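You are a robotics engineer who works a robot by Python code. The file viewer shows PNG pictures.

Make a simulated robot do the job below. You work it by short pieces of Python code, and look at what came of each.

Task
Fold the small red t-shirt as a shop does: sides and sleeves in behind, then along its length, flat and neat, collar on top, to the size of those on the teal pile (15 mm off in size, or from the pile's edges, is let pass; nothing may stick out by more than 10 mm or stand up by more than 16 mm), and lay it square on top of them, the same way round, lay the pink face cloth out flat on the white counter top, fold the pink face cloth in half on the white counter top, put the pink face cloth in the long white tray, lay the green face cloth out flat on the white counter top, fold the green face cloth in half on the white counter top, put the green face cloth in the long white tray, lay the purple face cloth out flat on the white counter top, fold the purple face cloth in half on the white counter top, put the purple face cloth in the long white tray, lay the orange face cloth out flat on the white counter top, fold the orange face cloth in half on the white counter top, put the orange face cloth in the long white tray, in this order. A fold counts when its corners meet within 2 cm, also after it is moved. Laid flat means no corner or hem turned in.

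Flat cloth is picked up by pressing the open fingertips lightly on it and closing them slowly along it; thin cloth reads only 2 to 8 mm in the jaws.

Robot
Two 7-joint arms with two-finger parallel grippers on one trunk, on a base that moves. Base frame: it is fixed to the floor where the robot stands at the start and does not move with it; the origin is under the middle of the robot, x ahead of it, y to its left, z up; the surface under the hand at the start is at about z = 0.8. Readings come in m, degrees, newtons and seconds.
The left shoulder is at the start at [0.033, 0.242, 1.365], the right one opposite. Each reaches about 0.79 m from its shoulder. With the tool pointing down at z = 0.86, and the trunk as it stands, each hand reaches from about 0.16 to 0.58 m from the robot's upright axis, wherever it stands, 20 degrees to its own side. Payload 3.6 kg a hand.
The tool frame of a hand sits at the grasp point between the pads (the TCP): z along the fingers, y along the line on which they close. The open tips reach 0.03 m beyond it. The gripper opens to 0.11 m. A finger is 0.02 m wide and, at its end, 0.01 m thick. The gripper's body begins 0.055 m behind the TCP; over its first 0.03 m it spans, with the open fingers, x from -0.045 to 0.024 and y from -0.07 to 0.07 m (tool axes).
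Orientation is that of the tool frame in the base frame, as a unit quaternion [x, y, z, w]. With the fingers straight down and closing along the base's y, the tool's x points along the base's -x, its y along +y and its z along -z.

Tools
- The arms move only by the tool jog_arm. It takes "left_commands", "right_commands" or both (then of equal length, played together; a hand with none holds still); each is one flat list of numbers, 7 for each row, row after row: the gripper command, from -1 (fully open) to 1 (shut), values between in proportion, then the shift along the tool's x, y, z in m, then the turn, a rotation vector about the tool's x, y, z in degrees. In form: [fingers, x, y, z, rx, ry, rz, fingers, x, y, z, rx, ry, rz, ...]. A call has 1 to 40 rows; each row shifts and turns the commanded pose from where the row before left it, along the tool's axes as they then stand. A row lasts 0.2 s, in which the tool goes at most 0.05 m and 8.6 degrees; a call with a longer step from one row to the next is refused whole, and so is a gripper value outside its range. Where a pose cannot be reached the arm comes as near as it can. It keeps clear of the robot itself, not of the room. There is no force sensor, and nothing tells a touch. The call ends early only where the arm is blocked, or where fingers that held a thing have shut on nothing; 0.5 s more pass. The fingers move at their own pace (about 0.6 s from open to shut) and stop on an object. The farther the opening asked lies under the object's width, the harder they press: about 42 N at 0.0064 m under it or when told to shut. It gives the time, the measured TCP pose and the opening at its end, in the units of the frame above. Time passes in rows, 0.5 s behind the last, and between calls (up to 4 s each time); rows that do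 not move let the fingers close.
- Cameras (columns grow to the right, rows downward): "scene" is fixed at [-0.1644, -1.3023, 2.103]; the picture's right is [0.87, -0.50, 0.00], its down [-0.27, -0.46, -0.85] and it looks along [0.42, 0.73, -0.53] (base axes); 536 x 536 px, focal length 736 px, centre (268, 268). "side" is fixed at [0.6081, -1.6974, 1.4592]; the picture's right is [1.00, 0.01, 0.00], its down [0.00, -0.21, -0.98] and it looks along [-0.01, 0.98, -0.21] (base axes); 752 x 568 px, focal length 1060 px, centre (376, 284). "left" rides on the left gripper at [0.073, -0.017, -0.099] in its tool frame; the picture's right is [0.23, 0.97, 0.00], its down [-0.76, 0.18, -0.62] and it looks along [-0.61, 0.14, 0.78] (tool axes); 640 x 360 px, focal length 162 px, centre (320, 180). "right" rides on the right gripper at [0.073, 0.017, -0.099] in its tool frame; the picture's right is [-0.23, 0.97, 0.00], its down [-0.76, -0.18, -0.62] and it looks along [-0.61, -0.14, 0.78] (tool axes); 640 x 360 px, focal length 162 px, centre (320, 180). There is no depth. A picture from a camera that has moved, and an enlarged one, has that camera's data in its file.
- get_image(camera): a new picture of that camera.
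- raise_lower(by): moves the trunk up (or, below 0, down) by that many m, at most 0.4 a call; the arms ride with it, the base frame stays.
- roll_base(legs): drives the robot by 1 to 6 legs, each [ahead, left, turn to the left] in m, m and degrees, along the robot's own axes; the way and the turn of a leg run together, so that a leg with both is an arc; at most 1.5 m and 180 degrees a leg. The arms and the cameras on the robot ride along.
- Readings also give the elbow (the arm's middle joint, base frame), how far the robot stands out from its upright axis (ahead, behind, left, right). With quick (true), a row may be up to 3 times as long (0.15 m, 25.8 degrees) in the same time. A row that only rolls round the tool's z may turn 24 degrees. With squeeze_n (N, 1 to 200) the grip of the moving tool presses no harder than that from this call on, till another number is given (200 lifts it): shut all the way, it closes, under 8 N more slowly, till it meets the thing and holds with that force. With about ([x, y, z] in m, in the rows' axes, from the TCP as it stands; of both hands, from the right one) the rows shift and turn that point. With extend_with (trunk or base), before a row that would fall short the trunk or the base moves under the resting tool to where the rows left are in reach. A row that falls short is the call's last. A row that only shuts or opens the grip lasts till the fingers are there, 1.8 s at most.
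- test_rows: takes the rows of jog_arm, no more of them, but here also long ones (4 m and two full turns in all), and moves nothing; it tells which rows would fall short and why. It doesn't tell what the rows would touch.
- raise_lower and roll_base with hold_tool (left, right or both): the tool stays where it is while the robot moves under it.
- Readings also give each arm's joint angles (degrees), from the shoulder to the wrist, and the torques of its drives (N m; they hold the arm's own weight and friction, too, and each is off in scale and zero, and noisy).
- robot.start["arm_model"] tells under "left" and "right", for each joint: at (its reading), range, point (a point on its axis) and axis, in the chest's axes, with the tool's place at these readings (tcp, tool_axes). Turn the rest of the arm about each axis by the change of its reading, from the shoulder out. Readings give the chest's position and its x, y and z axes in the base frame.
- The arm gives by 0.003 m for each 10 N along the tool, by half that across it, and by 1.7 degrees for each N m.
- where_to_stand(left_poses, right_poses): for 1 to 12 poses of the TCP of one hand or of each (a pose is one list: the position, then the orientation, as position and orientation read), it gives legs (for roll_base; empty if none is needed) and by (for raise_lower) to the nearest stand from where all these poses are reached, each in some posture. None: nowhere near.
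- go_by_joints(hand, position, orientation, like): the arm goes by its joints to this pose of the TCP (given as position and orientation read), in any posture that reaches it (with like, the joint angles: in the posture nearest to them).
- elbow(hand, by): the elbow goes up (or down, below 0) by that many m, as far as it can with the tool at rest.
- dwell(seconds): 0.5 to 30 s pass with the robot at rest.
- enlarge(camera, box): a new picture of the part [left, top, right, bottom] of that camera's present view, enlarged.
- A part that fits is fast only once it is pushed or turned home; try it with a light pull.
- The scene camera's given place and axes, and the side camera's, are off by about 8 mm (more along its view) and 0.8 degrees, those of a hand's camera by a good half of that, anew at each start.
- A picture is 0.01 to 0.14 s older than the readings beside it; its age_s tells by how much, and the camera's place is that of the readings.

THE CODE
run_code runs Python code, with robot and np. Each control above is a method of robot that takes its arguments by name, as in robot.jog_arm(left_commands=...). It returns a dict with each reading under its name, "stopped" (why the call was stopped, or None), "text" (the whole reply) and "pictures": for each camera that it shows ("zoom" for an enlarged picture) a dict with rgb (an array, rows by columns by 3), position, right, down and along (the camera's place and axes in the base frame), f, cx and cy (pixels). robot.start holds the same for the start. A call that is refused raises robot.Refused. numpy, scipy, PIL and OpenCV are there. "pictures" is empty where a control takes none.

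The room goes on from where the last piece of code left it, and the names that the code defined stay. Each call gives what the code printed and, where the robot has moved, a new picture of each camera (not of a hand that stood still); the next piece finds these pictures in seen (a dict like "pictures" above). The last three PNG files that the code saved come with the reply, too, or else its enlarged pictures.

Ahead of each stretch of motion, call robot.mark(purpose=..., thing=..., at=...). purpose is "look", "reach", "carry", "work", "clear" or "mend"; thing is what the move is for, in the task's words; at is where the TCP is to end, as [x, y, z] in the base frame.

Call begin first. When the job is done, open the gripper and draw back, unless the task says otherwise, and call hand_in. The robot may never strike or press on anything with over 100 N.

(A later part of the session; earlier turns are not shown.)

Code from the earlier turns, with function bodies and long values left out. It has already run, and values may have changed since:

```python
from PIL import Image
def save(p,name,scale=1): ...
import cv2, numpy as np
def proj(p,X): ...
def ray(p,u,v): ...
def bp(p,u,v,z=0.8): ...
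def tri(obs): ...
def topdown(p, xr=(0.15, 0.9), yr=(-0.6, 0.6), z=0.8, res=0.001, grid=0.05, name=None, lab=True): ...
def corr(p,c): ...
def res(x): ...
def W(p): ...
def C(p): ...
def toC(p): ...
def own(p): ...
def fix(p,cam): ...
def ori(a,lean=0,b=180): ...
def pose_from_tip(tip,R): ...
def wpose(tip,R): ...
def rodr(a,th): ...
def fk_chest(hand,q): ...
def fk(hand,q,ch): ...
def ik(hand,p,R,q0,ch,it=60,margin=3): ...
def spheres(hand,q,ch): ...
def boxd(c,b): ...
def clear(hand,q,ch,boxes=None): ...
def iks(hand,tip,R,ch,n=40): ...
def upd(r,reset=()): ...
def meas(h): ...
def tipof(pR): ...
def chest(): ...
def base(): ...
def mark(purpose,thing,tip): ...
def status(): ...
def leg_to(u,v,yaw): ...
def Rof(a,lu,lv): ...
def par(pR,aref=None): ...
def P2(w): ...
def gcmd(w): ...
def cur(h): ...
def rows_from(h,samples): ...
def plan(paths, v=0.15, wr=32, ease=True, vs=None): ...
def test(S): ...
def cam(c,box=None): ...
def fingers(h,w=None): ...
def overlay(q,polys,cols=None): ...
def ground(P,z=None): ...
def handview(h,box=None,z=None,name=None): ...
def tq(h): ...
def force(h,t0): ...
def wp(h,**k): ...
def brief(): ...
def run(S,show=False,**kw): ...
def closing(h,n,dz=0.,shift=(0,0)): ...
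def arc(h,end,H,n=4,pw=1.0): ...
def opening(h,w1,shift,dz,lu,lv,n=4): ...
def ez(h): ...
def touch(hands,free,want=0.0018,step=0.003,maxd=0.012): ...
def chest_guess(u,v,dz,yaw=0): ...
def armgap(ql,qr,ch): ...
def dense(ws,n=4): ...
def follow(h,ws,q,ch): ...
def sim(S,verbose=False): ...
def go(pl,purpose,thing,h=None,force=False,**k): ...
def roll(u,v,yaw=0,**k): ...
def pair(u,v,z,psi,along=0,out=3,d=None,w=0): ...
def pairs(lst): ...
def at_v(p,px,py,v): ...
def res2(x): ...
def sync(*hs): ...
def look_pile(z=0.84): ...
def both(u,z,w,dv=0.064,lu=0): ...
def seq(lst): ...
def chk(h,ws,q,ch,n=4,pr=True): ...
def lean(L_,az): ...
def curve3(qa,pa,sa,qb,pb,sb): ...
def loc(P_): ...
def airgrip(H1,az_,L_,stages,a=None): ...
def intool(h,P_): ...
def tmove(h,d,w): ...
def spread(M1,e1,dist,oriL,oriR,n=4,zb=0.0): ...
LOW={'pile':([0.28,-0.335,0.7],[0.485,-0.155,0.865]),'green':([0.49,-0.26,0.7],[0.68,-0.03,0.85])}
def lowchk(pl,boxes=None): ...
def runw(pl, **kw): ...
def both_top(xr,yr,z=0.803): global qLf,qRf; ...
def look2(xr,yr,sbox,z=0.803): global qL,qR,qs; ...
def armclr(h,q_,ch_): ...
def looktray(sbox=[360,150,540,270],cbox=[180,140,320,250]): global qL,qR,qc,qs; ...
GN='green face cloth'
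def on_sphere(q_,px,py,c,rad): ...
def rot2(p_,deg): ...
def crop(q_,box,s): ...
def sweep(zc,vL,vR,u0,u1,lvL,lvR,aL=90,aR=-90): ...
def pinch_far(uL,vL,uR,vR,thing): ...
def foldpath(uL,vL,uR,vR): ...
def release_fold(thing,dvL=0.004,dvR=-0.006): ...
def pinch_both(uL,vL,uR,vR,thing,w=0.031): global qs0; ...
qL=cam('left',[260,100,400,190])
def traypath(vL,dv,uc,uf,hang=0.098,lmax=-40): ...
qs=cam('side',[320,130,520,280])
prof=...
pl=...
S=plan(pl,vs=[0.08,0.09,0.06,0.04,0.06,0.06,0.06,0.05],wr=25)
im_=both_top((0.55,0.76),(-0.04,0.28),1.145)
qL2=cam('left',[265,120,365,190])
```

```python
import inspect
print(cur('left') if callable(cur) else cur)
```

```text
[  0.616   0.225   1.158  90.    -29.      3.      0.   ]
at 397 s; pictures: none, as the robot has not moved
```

```python
import types
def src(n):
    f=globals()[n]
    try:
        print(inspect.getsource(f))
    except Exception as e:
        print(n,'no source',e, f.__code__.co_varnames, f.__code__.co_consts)
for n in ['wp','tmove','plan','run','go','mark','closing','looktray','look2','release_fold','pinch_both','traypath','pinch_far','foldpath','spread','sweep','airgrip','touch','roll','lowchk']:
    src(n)
```

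```text
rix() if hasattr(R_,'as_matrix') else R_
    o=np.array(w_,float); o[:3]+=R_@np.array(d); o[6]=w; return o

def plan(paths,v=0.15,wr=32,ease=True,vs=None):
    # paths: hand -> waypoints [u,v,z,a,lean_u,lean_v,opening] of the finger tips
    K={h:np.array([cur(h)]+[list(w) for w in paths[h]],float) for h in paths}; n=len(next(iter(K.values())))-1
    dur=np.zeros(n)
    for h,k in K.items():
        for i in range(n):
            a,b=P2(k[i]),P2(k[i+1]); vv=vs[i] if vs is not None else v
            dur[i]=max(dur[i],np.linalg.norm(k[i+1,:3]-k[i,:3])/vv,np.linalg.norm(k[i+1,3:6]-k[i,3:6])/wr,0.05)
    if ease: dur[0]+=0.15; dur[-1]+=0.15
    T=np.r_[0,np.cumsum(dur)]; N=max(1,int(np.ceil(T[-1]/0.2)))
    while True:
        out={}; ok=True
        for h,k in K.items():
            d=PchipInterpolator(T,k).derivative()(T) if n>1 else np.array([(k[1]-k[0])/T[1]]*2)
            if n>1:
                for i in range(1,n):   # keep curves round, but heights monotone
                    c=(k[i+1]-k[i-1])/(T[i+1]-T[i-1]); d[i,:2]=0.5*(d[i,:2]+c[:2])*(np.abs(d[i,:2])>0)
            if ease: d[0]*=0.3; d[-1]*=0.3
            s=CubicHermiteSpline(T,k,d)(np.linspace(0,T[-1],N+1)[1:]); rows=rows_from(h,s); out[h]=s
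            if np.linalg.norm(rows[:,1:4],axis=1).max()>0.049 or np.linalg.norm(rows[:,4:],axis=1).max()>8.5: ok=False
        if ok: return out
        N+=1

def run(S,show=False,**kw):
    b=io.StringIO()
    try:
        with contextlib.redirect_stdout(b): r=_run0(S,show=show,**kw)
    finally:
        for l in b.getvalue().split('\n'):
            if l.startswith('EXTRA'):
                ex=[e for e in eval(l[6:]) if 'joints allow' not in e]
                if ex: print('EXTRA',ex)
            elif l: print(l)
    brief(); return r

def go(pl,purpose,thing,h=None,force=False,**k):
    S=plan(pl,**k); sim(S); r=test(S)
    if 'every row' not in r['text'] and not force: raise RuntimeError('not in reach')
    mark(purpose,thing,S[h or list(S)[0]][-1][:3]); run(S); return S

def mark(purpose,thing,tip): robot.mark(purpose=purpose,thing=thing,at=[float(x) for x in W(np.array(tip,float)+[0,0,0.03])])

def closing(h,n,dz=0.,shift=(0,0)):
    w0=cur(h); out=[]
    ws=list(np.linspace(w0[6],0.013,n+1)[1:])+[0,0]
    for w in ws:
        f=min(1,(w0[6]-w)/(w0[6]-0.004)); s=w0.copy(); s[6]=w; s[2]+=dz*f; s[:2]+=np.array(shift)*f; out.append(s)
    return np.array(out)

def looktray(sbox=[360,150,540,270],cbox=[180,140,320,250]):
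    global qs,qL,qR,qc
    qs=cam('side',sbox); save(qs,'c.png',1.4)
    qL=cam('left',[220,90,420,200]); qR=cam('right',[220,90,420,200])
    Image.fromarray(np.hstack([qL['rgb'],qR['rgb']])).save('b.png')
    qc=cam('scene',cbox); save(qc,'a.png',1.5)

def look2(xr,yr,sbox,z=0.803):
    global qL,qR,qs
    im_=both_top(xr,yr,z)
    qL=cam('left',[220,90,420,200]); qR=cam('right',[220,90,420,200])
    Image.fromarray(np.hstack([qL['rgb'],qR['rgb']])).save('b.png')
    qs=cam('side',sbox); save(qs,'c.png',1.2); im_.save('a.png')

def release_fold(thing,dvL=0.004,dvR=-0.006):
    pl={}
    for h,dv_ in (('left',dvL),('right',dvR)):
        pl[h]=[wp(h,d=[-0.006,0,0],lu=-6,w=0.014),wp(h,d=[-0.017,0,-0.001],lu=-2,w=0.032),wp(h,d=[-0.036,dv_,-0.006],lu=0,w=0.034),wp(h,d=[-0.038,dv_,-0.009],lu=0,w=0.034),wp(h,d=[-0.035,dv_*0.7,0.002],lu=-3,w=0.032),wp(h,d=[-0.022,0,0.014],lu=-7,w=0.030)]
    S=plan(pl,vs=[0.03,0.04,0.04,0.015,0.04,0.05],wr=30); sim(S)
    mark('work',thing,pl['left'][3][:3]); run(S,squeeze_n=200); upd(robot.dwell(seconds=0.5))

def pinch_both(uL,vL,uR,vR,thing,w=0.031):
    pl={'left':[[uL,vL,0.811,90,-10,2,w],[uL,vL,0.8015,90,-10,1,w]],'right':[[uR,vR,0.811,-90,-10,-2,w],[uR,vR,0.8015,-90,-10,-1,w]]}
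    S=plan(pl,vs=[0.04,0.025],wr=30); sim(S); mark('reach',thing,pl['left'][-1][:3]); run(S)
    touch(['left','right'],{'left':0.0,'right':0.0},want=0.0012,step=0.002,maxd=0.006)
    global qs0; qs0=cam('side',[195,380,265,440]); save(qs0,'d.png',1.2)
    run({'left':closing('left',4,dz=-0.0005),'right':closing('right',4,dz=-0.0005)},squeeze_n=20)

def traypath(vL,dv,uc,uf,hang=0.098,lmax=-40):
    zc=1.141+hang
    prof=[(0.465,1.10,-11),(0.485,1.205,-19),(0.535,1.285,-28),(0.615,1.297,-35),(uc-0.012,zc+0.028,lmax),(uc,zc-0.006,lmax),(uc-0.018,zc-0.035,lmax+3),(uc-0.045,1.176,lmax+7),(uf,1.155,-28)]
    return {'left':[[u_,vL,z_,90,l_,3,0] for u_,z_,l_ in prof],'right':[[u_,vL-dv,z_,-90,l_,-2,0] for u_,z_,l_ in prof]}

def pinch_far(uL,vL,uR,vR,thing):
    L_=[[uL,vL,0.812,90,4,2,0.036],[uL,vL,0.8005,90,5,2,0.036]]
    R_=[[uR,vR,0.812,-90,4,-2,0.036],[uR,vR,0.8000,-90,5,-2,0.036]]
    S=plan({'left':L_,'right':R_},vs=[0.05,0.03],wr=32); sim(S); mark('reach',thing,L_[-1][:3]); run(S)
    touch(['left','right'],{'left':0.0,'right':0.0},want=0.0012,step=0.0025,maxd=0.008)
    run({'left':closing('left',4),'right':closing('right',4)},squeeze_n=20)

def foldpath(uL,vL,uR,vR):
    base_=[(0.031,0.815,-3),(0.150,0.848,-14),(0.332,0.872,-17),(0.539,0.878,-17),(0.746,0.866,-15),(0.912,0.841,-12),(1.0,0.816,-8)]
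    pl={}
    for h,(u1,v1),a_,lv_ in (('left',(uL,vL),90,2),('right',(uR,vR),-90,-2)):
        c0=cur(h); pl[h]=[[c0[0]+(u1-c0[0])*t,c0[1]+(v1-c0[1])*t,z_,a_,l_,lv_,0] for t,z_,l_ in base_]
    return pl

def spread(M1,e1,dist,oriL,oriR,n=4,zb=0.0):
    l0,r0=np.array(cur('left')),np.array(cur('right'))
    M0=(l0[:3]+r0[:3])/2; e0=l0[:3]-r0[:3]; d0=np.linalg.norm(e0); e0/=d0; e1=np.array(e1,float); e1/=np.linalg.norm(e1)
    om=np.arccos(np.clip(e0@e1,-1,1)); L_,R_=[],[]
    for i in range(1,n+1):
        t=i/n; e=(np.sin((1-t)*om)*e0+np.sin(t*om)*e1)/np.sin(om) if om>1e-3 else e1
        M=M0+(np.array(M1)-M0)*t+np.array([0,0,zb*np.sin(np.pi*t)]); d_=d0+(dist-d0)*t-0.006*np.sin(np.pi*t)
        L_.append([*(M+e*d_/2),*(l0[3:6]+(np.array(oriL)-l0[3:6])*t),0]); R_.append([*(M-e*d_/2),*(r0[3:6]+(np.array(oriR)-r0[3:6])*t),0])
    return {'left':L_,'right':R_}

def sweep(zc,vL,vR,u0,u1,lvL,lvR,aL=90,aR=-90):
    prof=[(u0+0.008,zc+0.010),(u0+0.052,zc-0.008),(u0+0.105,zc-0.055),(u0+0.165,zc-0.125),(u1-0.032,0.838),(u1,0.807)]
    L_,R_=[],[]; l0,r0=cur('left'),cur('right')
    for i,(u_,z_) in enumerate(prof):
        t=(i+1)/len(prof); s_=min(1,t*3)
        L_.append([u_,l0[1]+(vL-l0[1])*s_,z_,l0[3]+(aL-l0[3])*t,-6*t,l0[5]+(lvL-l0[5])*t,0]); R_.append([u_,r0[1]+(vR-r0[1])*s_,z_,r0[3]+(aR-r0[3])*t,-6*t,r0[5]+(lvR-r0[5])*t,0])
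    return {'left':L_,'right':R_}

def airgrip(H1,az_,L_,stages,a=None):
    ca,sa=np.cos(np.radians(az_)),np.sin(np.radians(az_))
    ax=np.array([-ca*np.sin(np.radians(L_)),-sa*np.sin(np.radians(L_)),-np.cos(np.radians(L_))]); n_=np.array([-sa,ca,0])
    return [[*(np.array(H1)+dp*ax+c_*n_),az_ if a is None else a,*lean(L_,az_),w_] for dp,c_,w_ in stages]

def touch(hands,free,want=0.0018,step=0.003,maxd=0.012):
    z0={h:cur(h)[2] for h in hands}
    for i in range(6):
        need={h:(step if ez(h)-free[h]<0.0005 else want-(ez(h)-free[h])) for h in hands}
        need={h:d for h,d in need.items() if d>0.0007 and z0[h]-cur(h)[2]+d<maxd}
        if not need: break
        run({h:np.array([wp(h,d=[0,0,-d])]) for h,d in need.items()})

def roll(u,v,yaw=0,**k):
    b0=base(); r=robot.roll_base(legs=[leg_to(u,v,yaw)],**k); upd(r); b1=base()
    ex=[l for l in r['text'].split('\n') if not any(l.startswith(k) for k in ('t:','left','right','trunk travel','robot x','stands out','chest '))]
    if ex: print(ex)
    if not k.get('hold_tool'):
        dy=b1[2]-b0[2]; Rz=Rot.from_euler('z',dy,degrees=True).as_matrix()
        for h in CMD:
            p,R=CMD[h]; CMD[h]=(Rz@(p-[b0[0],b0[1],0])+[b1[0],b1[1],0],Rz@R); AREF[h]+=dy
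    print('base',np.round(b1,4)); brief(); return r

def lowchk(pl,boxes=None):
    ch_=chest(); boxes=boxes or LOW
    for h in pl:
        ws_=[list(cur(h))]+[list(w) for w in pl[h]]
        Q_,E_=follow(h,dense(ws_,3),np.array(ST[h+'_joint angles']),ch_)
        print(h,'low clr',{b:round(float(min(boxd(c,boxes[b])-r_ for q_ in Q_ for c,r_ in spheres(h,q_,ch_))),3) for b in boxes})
at 397 s; pictures: none, as the robot has not moved
```

```python
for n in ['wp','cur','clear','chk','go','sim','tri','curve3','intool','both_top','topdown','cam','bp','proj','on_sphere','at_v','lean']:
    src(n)
print(LOW); print(cur('left'),cur('right')); brief()
looktray()
```

```text
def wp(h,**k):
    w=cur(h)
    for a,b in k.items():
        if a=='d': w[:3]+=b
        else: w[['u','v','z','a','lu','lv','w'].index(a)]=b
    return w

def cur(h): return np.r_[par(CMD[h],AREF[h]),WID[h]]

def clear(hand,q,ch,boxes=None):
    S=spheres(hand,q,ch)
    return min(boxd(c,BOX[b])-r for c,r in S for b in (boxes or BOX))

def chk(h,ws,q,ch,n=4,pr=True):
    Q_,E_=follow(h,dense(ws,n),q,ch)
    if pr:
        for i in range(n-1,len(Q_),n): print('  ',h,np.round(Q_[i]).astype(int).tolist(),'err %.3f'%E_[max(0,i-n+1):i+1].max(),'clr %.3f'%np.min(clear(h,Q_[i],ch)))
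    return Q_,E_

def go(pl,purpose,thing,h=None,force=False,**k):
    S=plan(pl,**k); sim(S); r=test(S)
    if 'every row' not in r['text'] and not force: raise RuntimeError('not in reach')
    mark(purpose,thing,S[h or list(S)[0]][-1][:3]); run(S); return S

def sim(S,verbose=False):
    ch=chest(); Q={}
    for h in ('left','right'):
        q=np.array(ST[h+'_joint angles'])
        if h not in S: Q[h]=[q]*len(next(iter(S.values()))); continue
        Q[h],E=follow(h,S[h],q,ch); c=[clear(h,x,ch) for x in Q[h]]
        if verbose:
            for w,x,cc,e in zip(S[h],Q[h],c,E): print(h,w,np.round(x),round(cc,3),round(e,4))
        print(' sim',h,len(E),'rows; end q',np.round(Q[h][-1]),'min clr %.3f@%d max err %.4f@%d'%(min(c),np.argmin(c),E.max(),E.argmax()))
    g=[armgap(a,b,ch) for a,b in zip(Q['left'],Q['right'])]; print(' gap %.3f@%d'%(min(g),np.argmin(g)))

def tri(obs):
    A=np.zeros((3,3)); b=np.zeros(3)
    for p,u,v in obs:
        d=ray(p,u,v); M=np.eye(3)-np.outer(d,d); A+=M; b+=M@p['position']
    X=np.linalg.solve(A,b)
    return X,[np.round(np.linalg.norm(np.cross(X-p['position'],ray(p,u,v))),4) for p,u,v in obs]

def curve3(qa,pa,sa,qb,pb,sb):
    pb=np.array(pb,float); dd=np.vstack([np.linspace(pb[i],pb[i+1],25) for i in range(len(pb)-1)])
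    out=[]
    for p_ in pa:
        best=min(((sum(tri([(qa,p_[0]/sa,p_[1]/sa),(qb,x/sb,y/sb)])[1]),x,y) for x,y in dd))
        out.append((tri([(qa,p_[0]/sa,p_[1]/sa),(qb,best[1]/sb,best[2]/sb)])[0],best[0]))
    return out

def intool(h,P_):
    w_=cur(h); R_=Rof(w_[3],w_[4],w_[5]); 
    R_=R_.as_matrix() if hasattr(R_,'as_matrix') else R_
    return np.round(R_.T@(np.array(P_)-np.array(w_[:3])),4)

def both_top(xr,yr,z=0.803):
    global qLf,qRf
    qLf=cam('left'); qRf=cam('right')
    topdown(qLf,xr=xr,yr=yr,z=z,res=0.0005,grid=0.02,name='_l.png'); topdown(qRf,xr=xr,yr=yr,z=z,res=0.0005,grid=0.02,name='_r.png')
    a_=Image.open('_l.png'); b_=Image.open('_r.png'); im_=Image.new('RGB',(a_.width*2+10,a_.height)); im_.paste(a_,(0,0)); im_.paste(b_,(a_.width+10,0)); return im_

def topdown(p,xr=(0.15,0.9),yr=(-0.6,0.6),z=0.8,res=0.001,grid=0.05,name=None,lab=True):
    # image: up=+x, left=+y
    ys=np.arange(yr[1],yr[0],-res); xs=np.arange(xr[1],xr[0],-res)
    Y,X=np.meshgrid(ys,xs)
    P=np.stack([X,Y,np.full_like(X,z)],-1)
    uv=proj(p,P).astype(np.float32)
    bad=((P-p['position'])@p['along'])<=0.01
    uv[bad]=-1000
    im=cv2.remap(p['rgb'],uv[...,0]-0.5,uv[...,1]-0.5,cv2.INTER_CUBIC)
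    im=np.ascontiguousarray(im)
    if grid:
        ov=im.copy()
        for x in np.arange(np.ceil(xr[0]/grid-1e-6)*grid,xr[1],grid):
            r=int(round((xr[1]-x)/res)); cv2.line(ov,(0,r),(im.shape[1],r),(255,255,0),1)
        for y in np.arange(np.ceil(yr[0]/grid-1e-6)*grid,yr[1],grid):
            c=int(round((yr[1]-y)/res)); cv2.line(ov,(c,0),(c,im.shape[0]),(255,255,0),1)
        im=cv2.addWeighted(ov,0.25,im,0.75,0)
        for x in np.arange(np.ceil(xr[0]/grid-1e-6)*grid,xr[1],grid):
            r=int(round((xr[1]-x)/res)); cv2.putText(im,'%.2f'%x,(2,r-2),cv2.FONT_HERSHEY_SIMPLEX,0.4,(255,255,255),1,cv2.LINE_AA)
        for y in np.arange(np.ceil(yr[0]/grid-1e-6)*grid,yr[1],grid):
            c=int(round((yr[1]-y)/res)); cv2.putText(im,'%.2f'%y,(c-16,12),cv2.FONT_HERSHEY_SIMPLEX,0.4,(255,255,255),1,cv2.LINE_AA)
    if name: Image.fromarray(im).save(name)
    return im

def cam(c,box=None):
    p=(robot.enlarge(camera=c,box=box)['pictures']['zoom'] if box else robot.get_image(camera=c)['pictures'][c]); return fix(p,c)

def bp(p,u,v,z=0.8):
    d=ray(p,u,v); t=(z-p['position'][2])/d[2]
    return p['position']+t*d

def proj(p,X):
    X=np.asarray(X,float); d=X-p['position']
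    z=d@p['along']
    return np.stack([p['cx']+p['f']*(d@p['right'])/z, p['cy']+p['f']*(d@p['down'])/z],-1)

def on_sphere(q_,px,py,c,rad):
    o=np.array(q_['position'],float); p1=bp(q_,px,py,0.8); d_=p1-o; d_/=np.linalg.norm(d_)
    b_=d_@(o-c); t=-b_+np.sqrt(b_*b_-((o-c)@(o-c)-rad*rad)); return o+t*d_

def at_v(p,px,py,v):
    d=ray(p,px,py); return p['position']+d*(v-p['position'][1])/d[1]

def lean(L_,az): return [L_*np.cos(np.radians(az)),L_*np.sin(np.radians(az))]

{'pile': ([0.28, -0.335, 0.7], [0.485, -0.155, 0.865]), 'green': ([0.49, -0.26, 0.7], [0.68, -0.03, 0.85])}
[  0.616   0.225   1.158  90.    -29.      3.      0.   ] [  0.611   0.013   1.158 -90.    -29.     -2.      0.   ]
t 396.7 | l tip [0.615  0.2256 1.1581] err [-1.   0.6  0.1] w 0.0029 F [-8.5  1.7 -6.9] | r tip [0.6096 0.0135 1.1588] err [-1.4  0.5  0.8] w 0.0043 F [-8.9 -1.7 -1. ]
at 397 s; pictures: c.png, b.png, a.png
```

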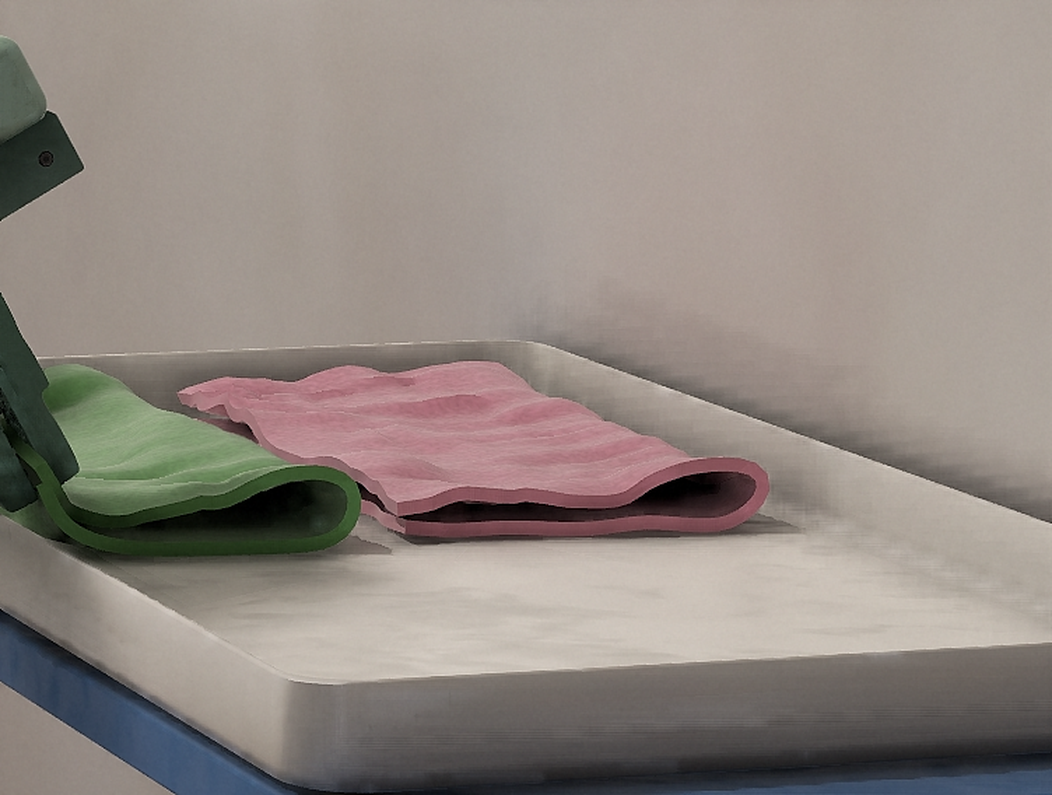

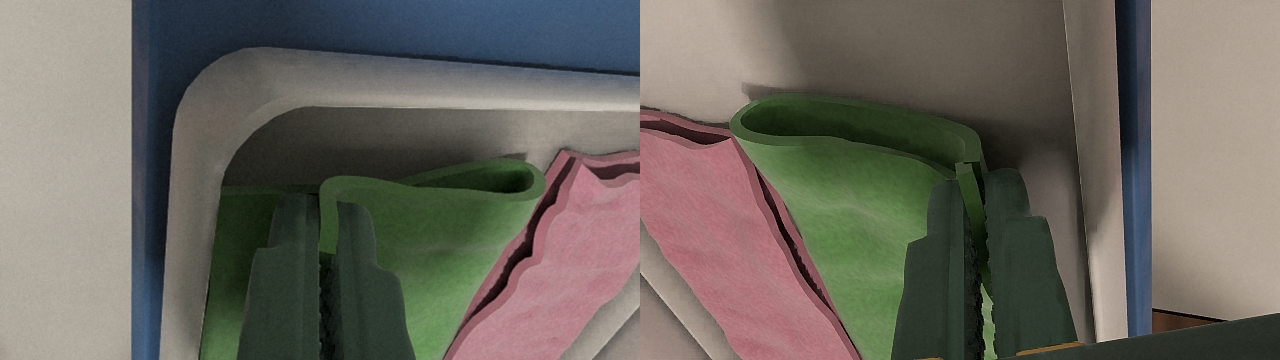

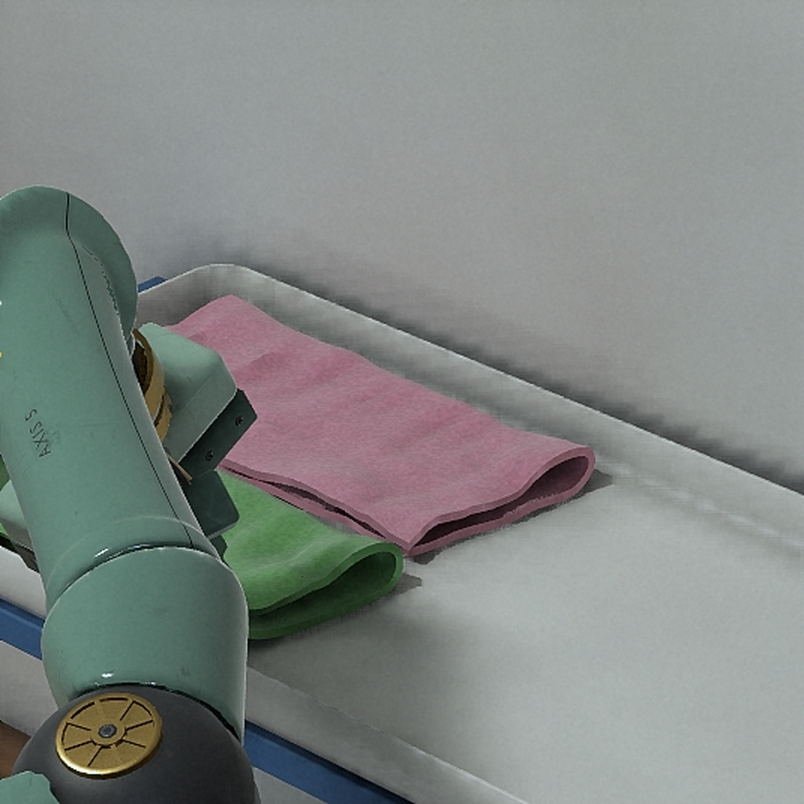

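```python
PU='purple face cloth'; OR='orange face cloth'
pl={}
for h in ('left','right'):
    pl[h]=[wp(h,d=[0.002,0,0.003],w=0.014),wp(h,d=[0.001,0,0.009],w=0.021),wp(h,d=[-0.009,0,0.025],w=0.026),wp(h,d=[-0.022,0,0.045],w=0.032,lu=-26),wp(h,d=[-0.030,0,0.062],w=0.034,lu=-22)]
S=plan(pl,vs=[0.015,0.02,0.035,0.05,0.06],wr=30); sim(S); test(S)
mark('clear',GN,pl['left'][-1][:3]); run(S,squeeze_n=200)
looktray(sbox=[340,150,520,270])
```

```text
sim left 11 rows; end q [ 110.   19.  -63.   73.  126. -136.   11.] min clr 0.053@0 max err 0.0000@0
 sim right 11 rows; end q [ 122.   19.  -85.   73. -127.  116.  105.] min clr 0.056@0 max err 0.0000@0
 gap 0.115@0
 test: every row is in reach
t 399.5 | l tip [0.5841 0.2256 1.2206] err [-1.9  0.6  0.6] w 0.0320 F [-5.8 -0.9 -6.7] | r tip [0.5795 0.0134 1.2208] err [-1.5  0.4  0.8] w 0.0335 F [-8.7 -1.8 -0.9]
at 400 s; pictures: scene, right, left, side, c.png, b.png, a.png
```

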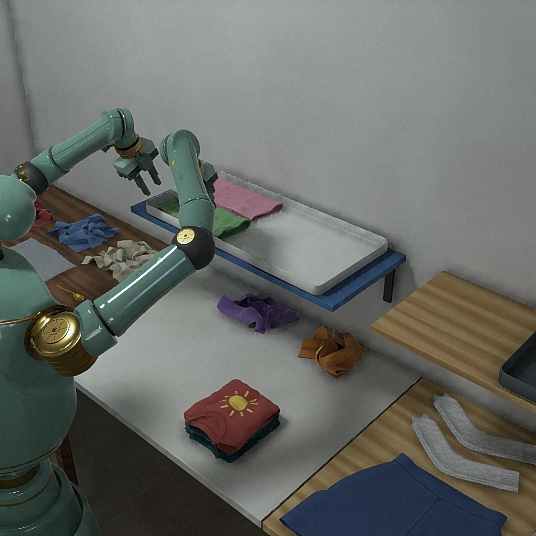

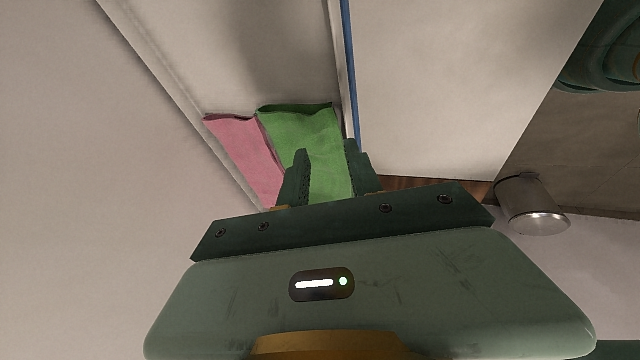

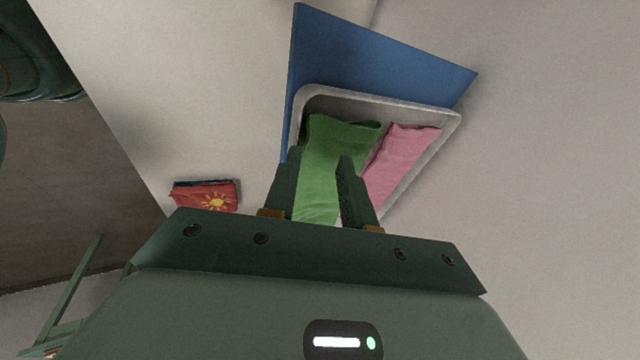

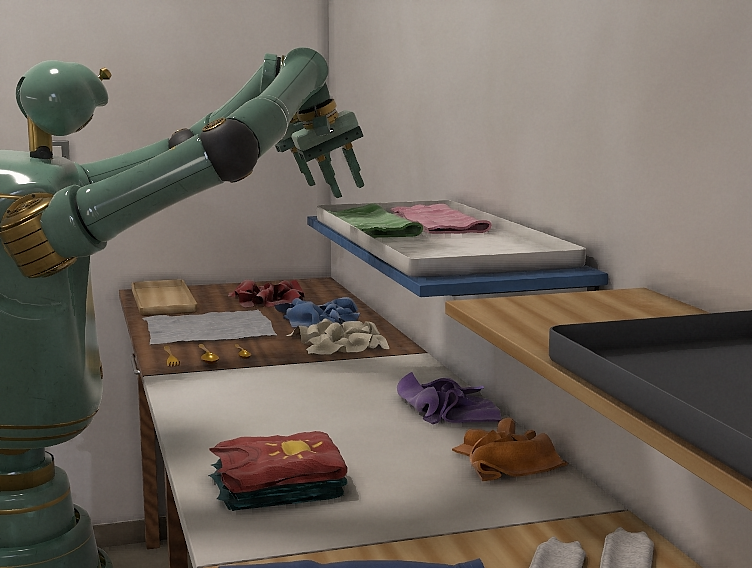

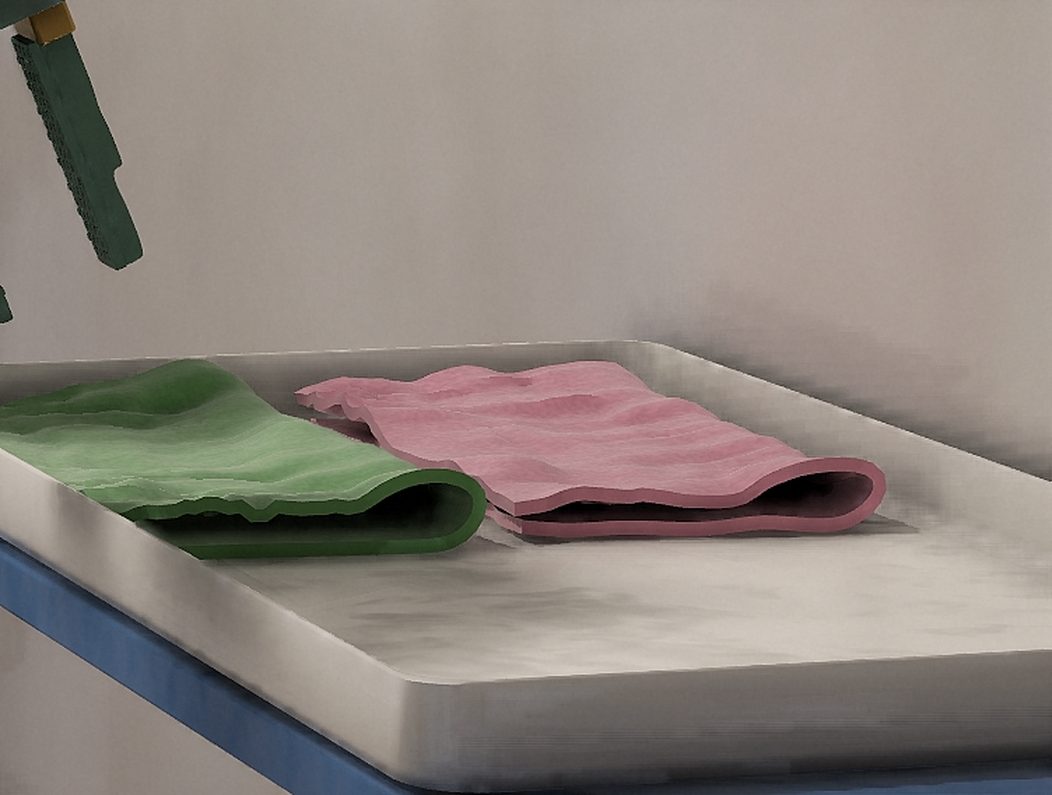

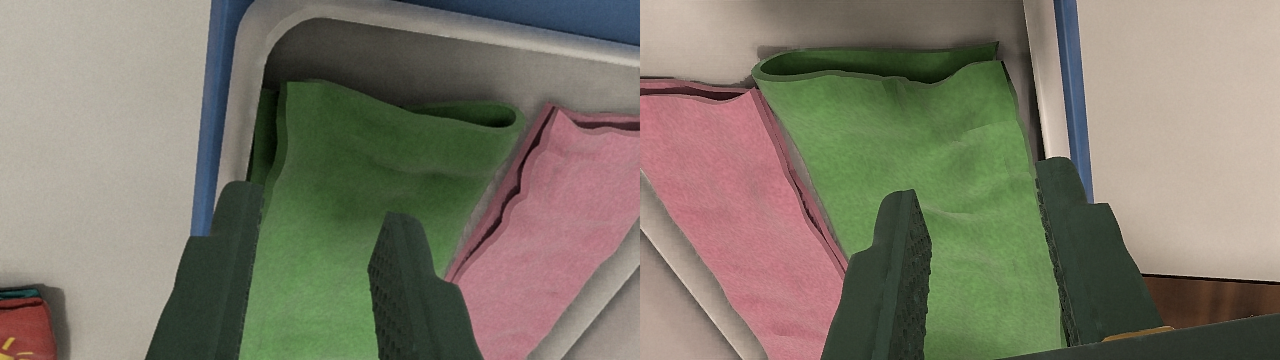

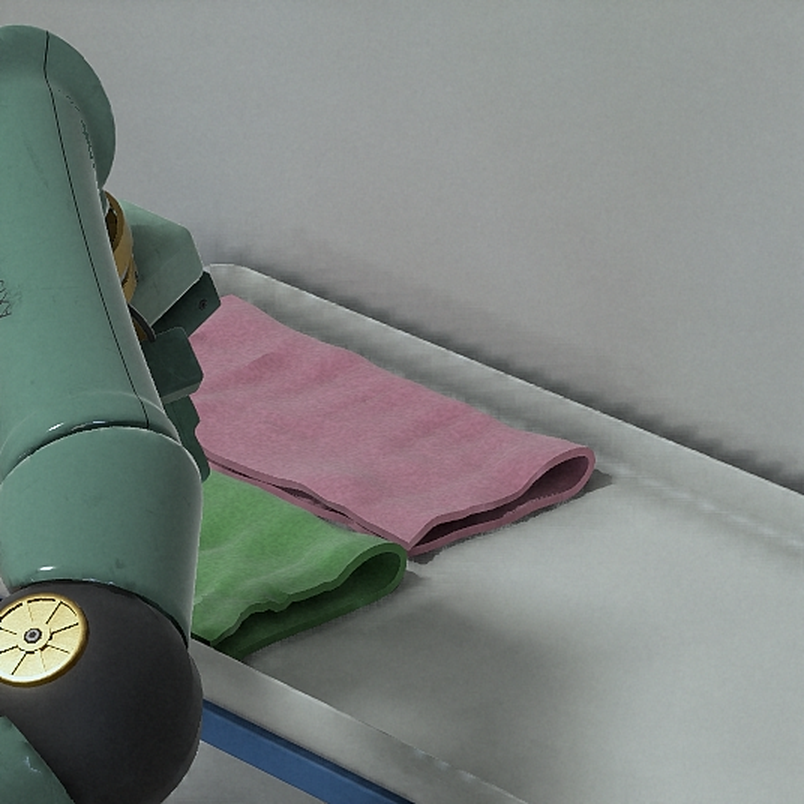

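```python
qL=cam('left',[285,100,345,145]); qR=cam('right',[300,90,360,135])
print(qL['rgb'].shape,qR['rgb'].shape)
Image.fromarray(np.hstack([qL['rgb'],qR['rgb']])).resize((qL['rgb'].shape[1]*4,qL['rgb'].shape[0]*2),Image.BICUBIC).save('b.png')
qs=cam('side',[310,190,400,250]); save(qs,'c.png',2); print(qs['rgb'].shape)
qc=cam('scene',[135,180,205,240]); save(qc,'a.png',2); print(qc['rgb'].shape)
```

```text
(360, 640, 3) (360, 640, 3)
(568, 752, 3)
(536, 536, 3)
at 400 s; pictures: c.png, a.png
```

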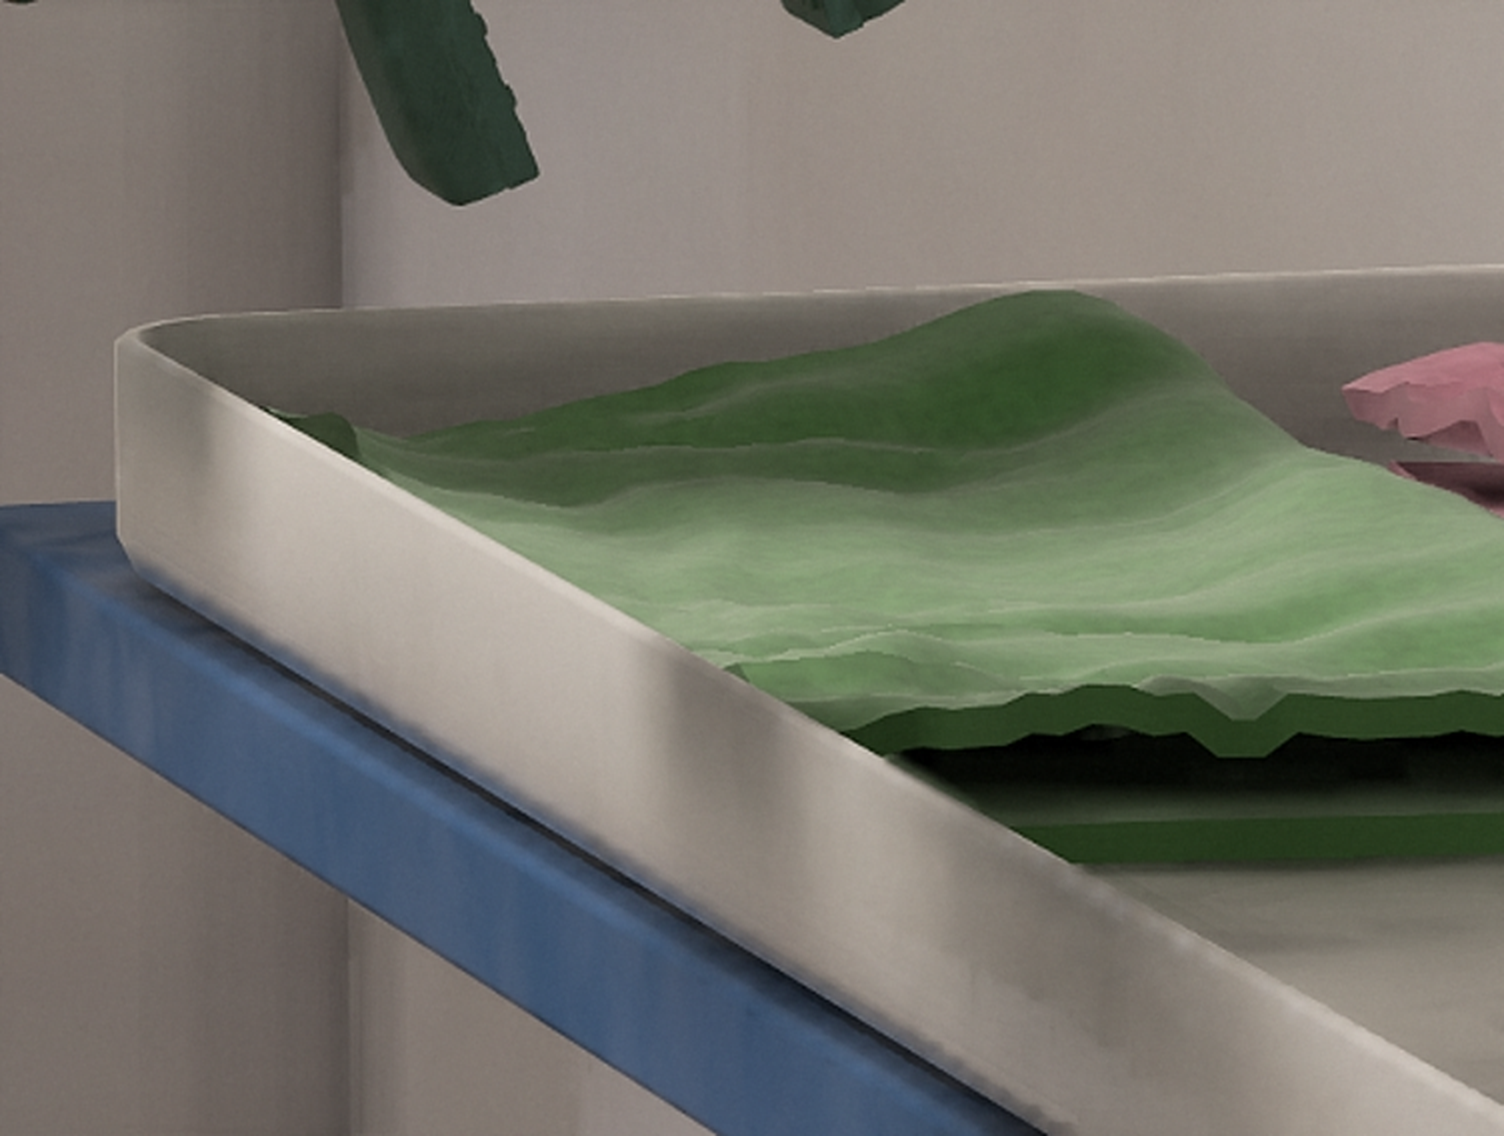

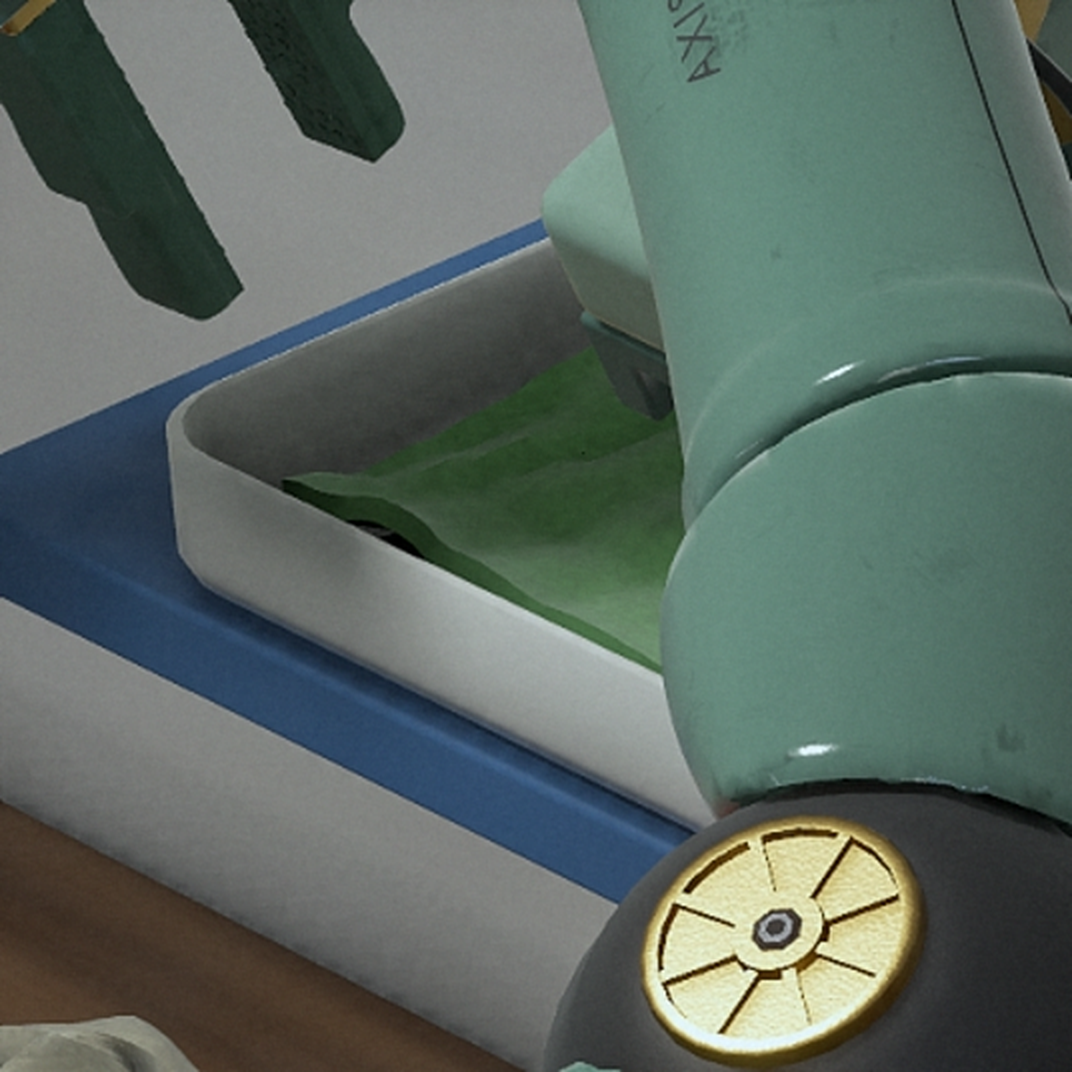

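```python
save(qL,'a.png',1.6); save(qR,'b.png',1.6)
```

```text
at 400 s; pictures: a.png, b.png
```

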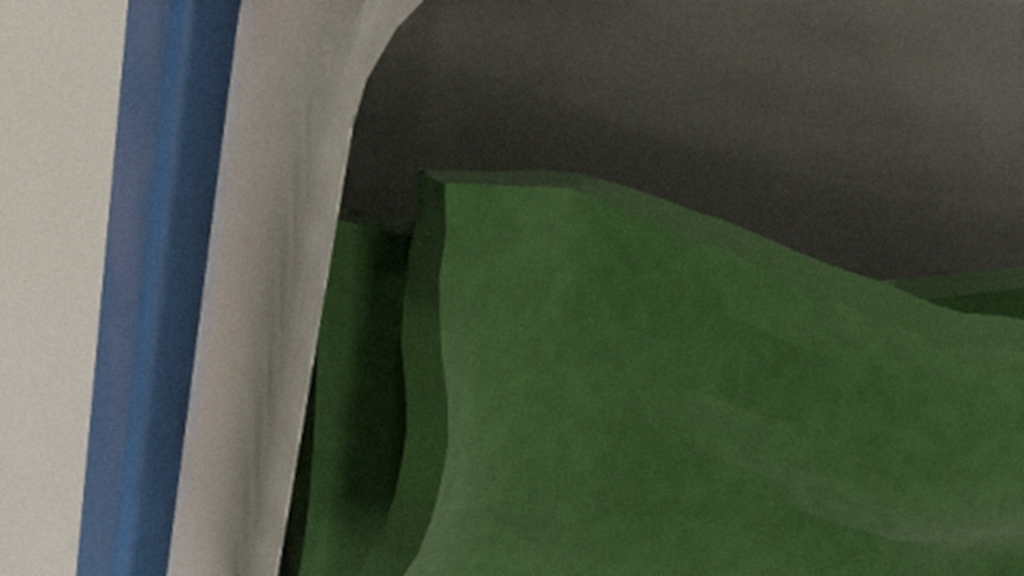

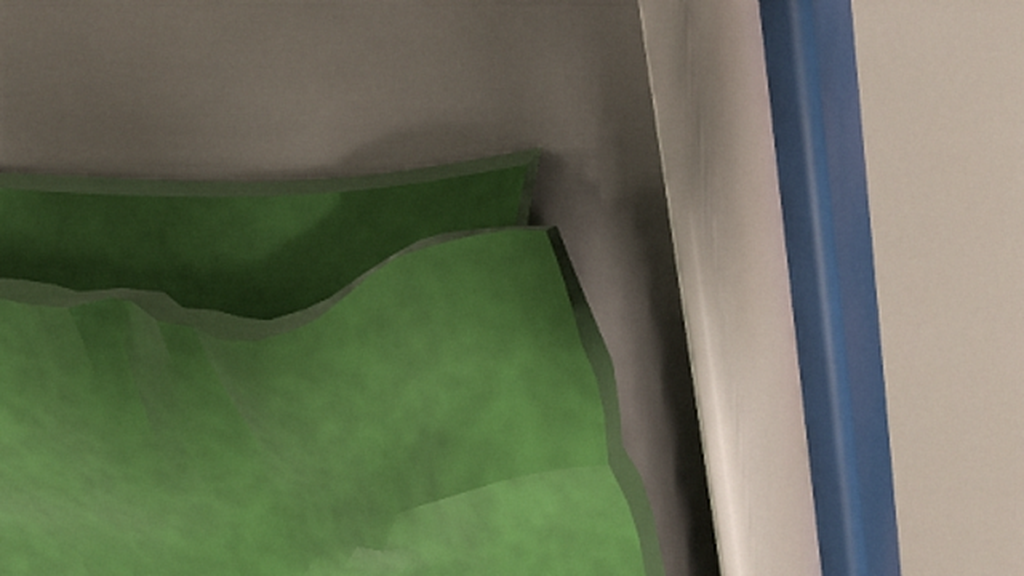

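```python
X,e=tri([(qL,432/1.6,177/1.6),(qc,284/2,485/2)]); print('L top',X,e)
X2,e=tri([(qL,432/1.6,177/1.6),(qs,263/2,410/2)]); print('L top (side)',X2,e)
for z in (1.142,1.146,1.150,1.155,1.160):
    print(z,'Ltop',np.round(bp(qL,432/1.6,177/1.6,z),4),'Lbot',np.round(bp(qL,335/1.6,218/1.6,z),4),'Rtop',np.round(bp(qR,552/1.6,228/1.6,z),4),'Rbot',np.round(bp(qR,536/1.6,156/1.6,z),4))
print(qL['position'],qR['position'])
```

```text
L top [0.5905 0.2428 1.1586] [np.float64(0.0021), np.float64(0.0021)]
L top (side) [0.5913 0.2421 1.1588] [np.float64(0.0013), np.float64(0.0013)]
1.142 Ltop [0.5995 0.2353 1.142 ] Lbot [0.5907 0.2306 1.142 ] Rtop [0.5944 0.0003 1.142 ] Rbot [ 0.5946 -0.0065  1.142 ]
1.146 Ltop [0.5979 0.2368 1.146 ] Lbot [0.5892 0.2322 1.146 ] Rtop [ 0.5928 -0.001   1.146 ] Rbot [ 0.5931 -0.0077  1.146 ]
1.15 Ltop [0.5962 0.2384 1.15  ] Lbot [0.5878 0.2339 1.15  ] Rtop [ 0.5912 -0.0024  1.15  ] Rbot [ 0.5915 -0.0089  1.15  ]
1.155 Ltop [0.5942 0.2403 1.155 ] Lbot [0.586  0.2359 1.155 ] Rtop [ 0.5893 -0.0041  1.155 ] Rbot [ 0.5895 -0.0104  1.155 ]
1.16 Ltop [0.5921 0.2422 1.16  ] Lbot [0.5841 0.238  1.16  ] Rtop [ 0.5873 -0.0058  1.16  ] Rbot [ 0.5876 -0.012   1.16  ]
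[0.5236 0.3062 1.3269] [ 0.5171 -0.0666  1.3395]
at 400 s; pictures: none, as the robot has not moved
```

```python
pl={'left':[[0.611,0.236,1.178,90,-8,2,0.032],[0.618,0.236,1.160,90,-4,1,0.032],[0.618,0.232,1.1475,90,-4,0,0.032]]}
S=plan(pl,vs=[0.07,0.04,0.025],wr=30); sim(S); r=test(S)
print(ez('left'))
```

```text
sim left 11 rows; end q [ 108.    4.  -65.   38.  129. -142.   -3.] min clr 0.058@10 max err 0.0000@0
 gap 0.118@0
 test: every row is in reach
0.0006359320583184669
at 400 s; pictures: scene, side
```

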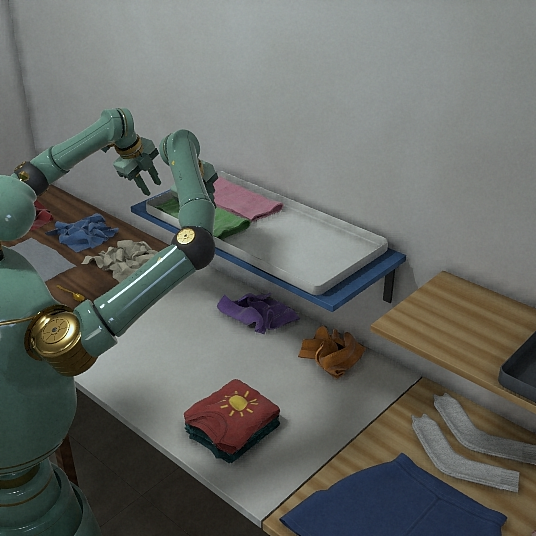

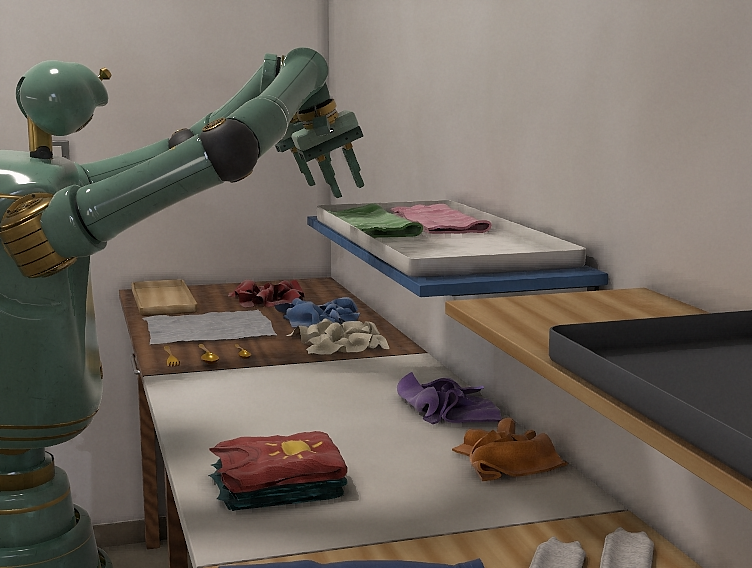

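```python
pl={'left':[[0.611,0.236,1.180,90,-10,2,0.032],[0.619,0.236,1.162,90,-7,1,0.032],[0.619,0.232,1.1485,90,-7,0,0.032]]}
S=plan(pl,vs=[0.07,0.04,0.025],wr=30); sim(S)
mark('work',GN,pl['left'][-1][:3]); run(S)
looktray(sbox=[310,180,400,250],cbox=[135,170,215,240])
```

```text
sim left 11 rows; end q [ 107.    7.  -64.   45.  127. -140.   -1.] min clr 0.056@10 max err 0.0000@0
 gap 0.118@0
t 402.1 | l tip [0.6178 0.2332 1.1499] err [-1.2  1.2  1.4] w 0.0320 F [-3.4 -0.3 -6.6] | r tip [0.5794 0.0134 1.2209] err [-1.6  0.4  0.9] w 0.0335 F [-8.8 -0.8  0.1]
at 402 s; pictures: scene, left, side, c.png, b.png, a.png
```

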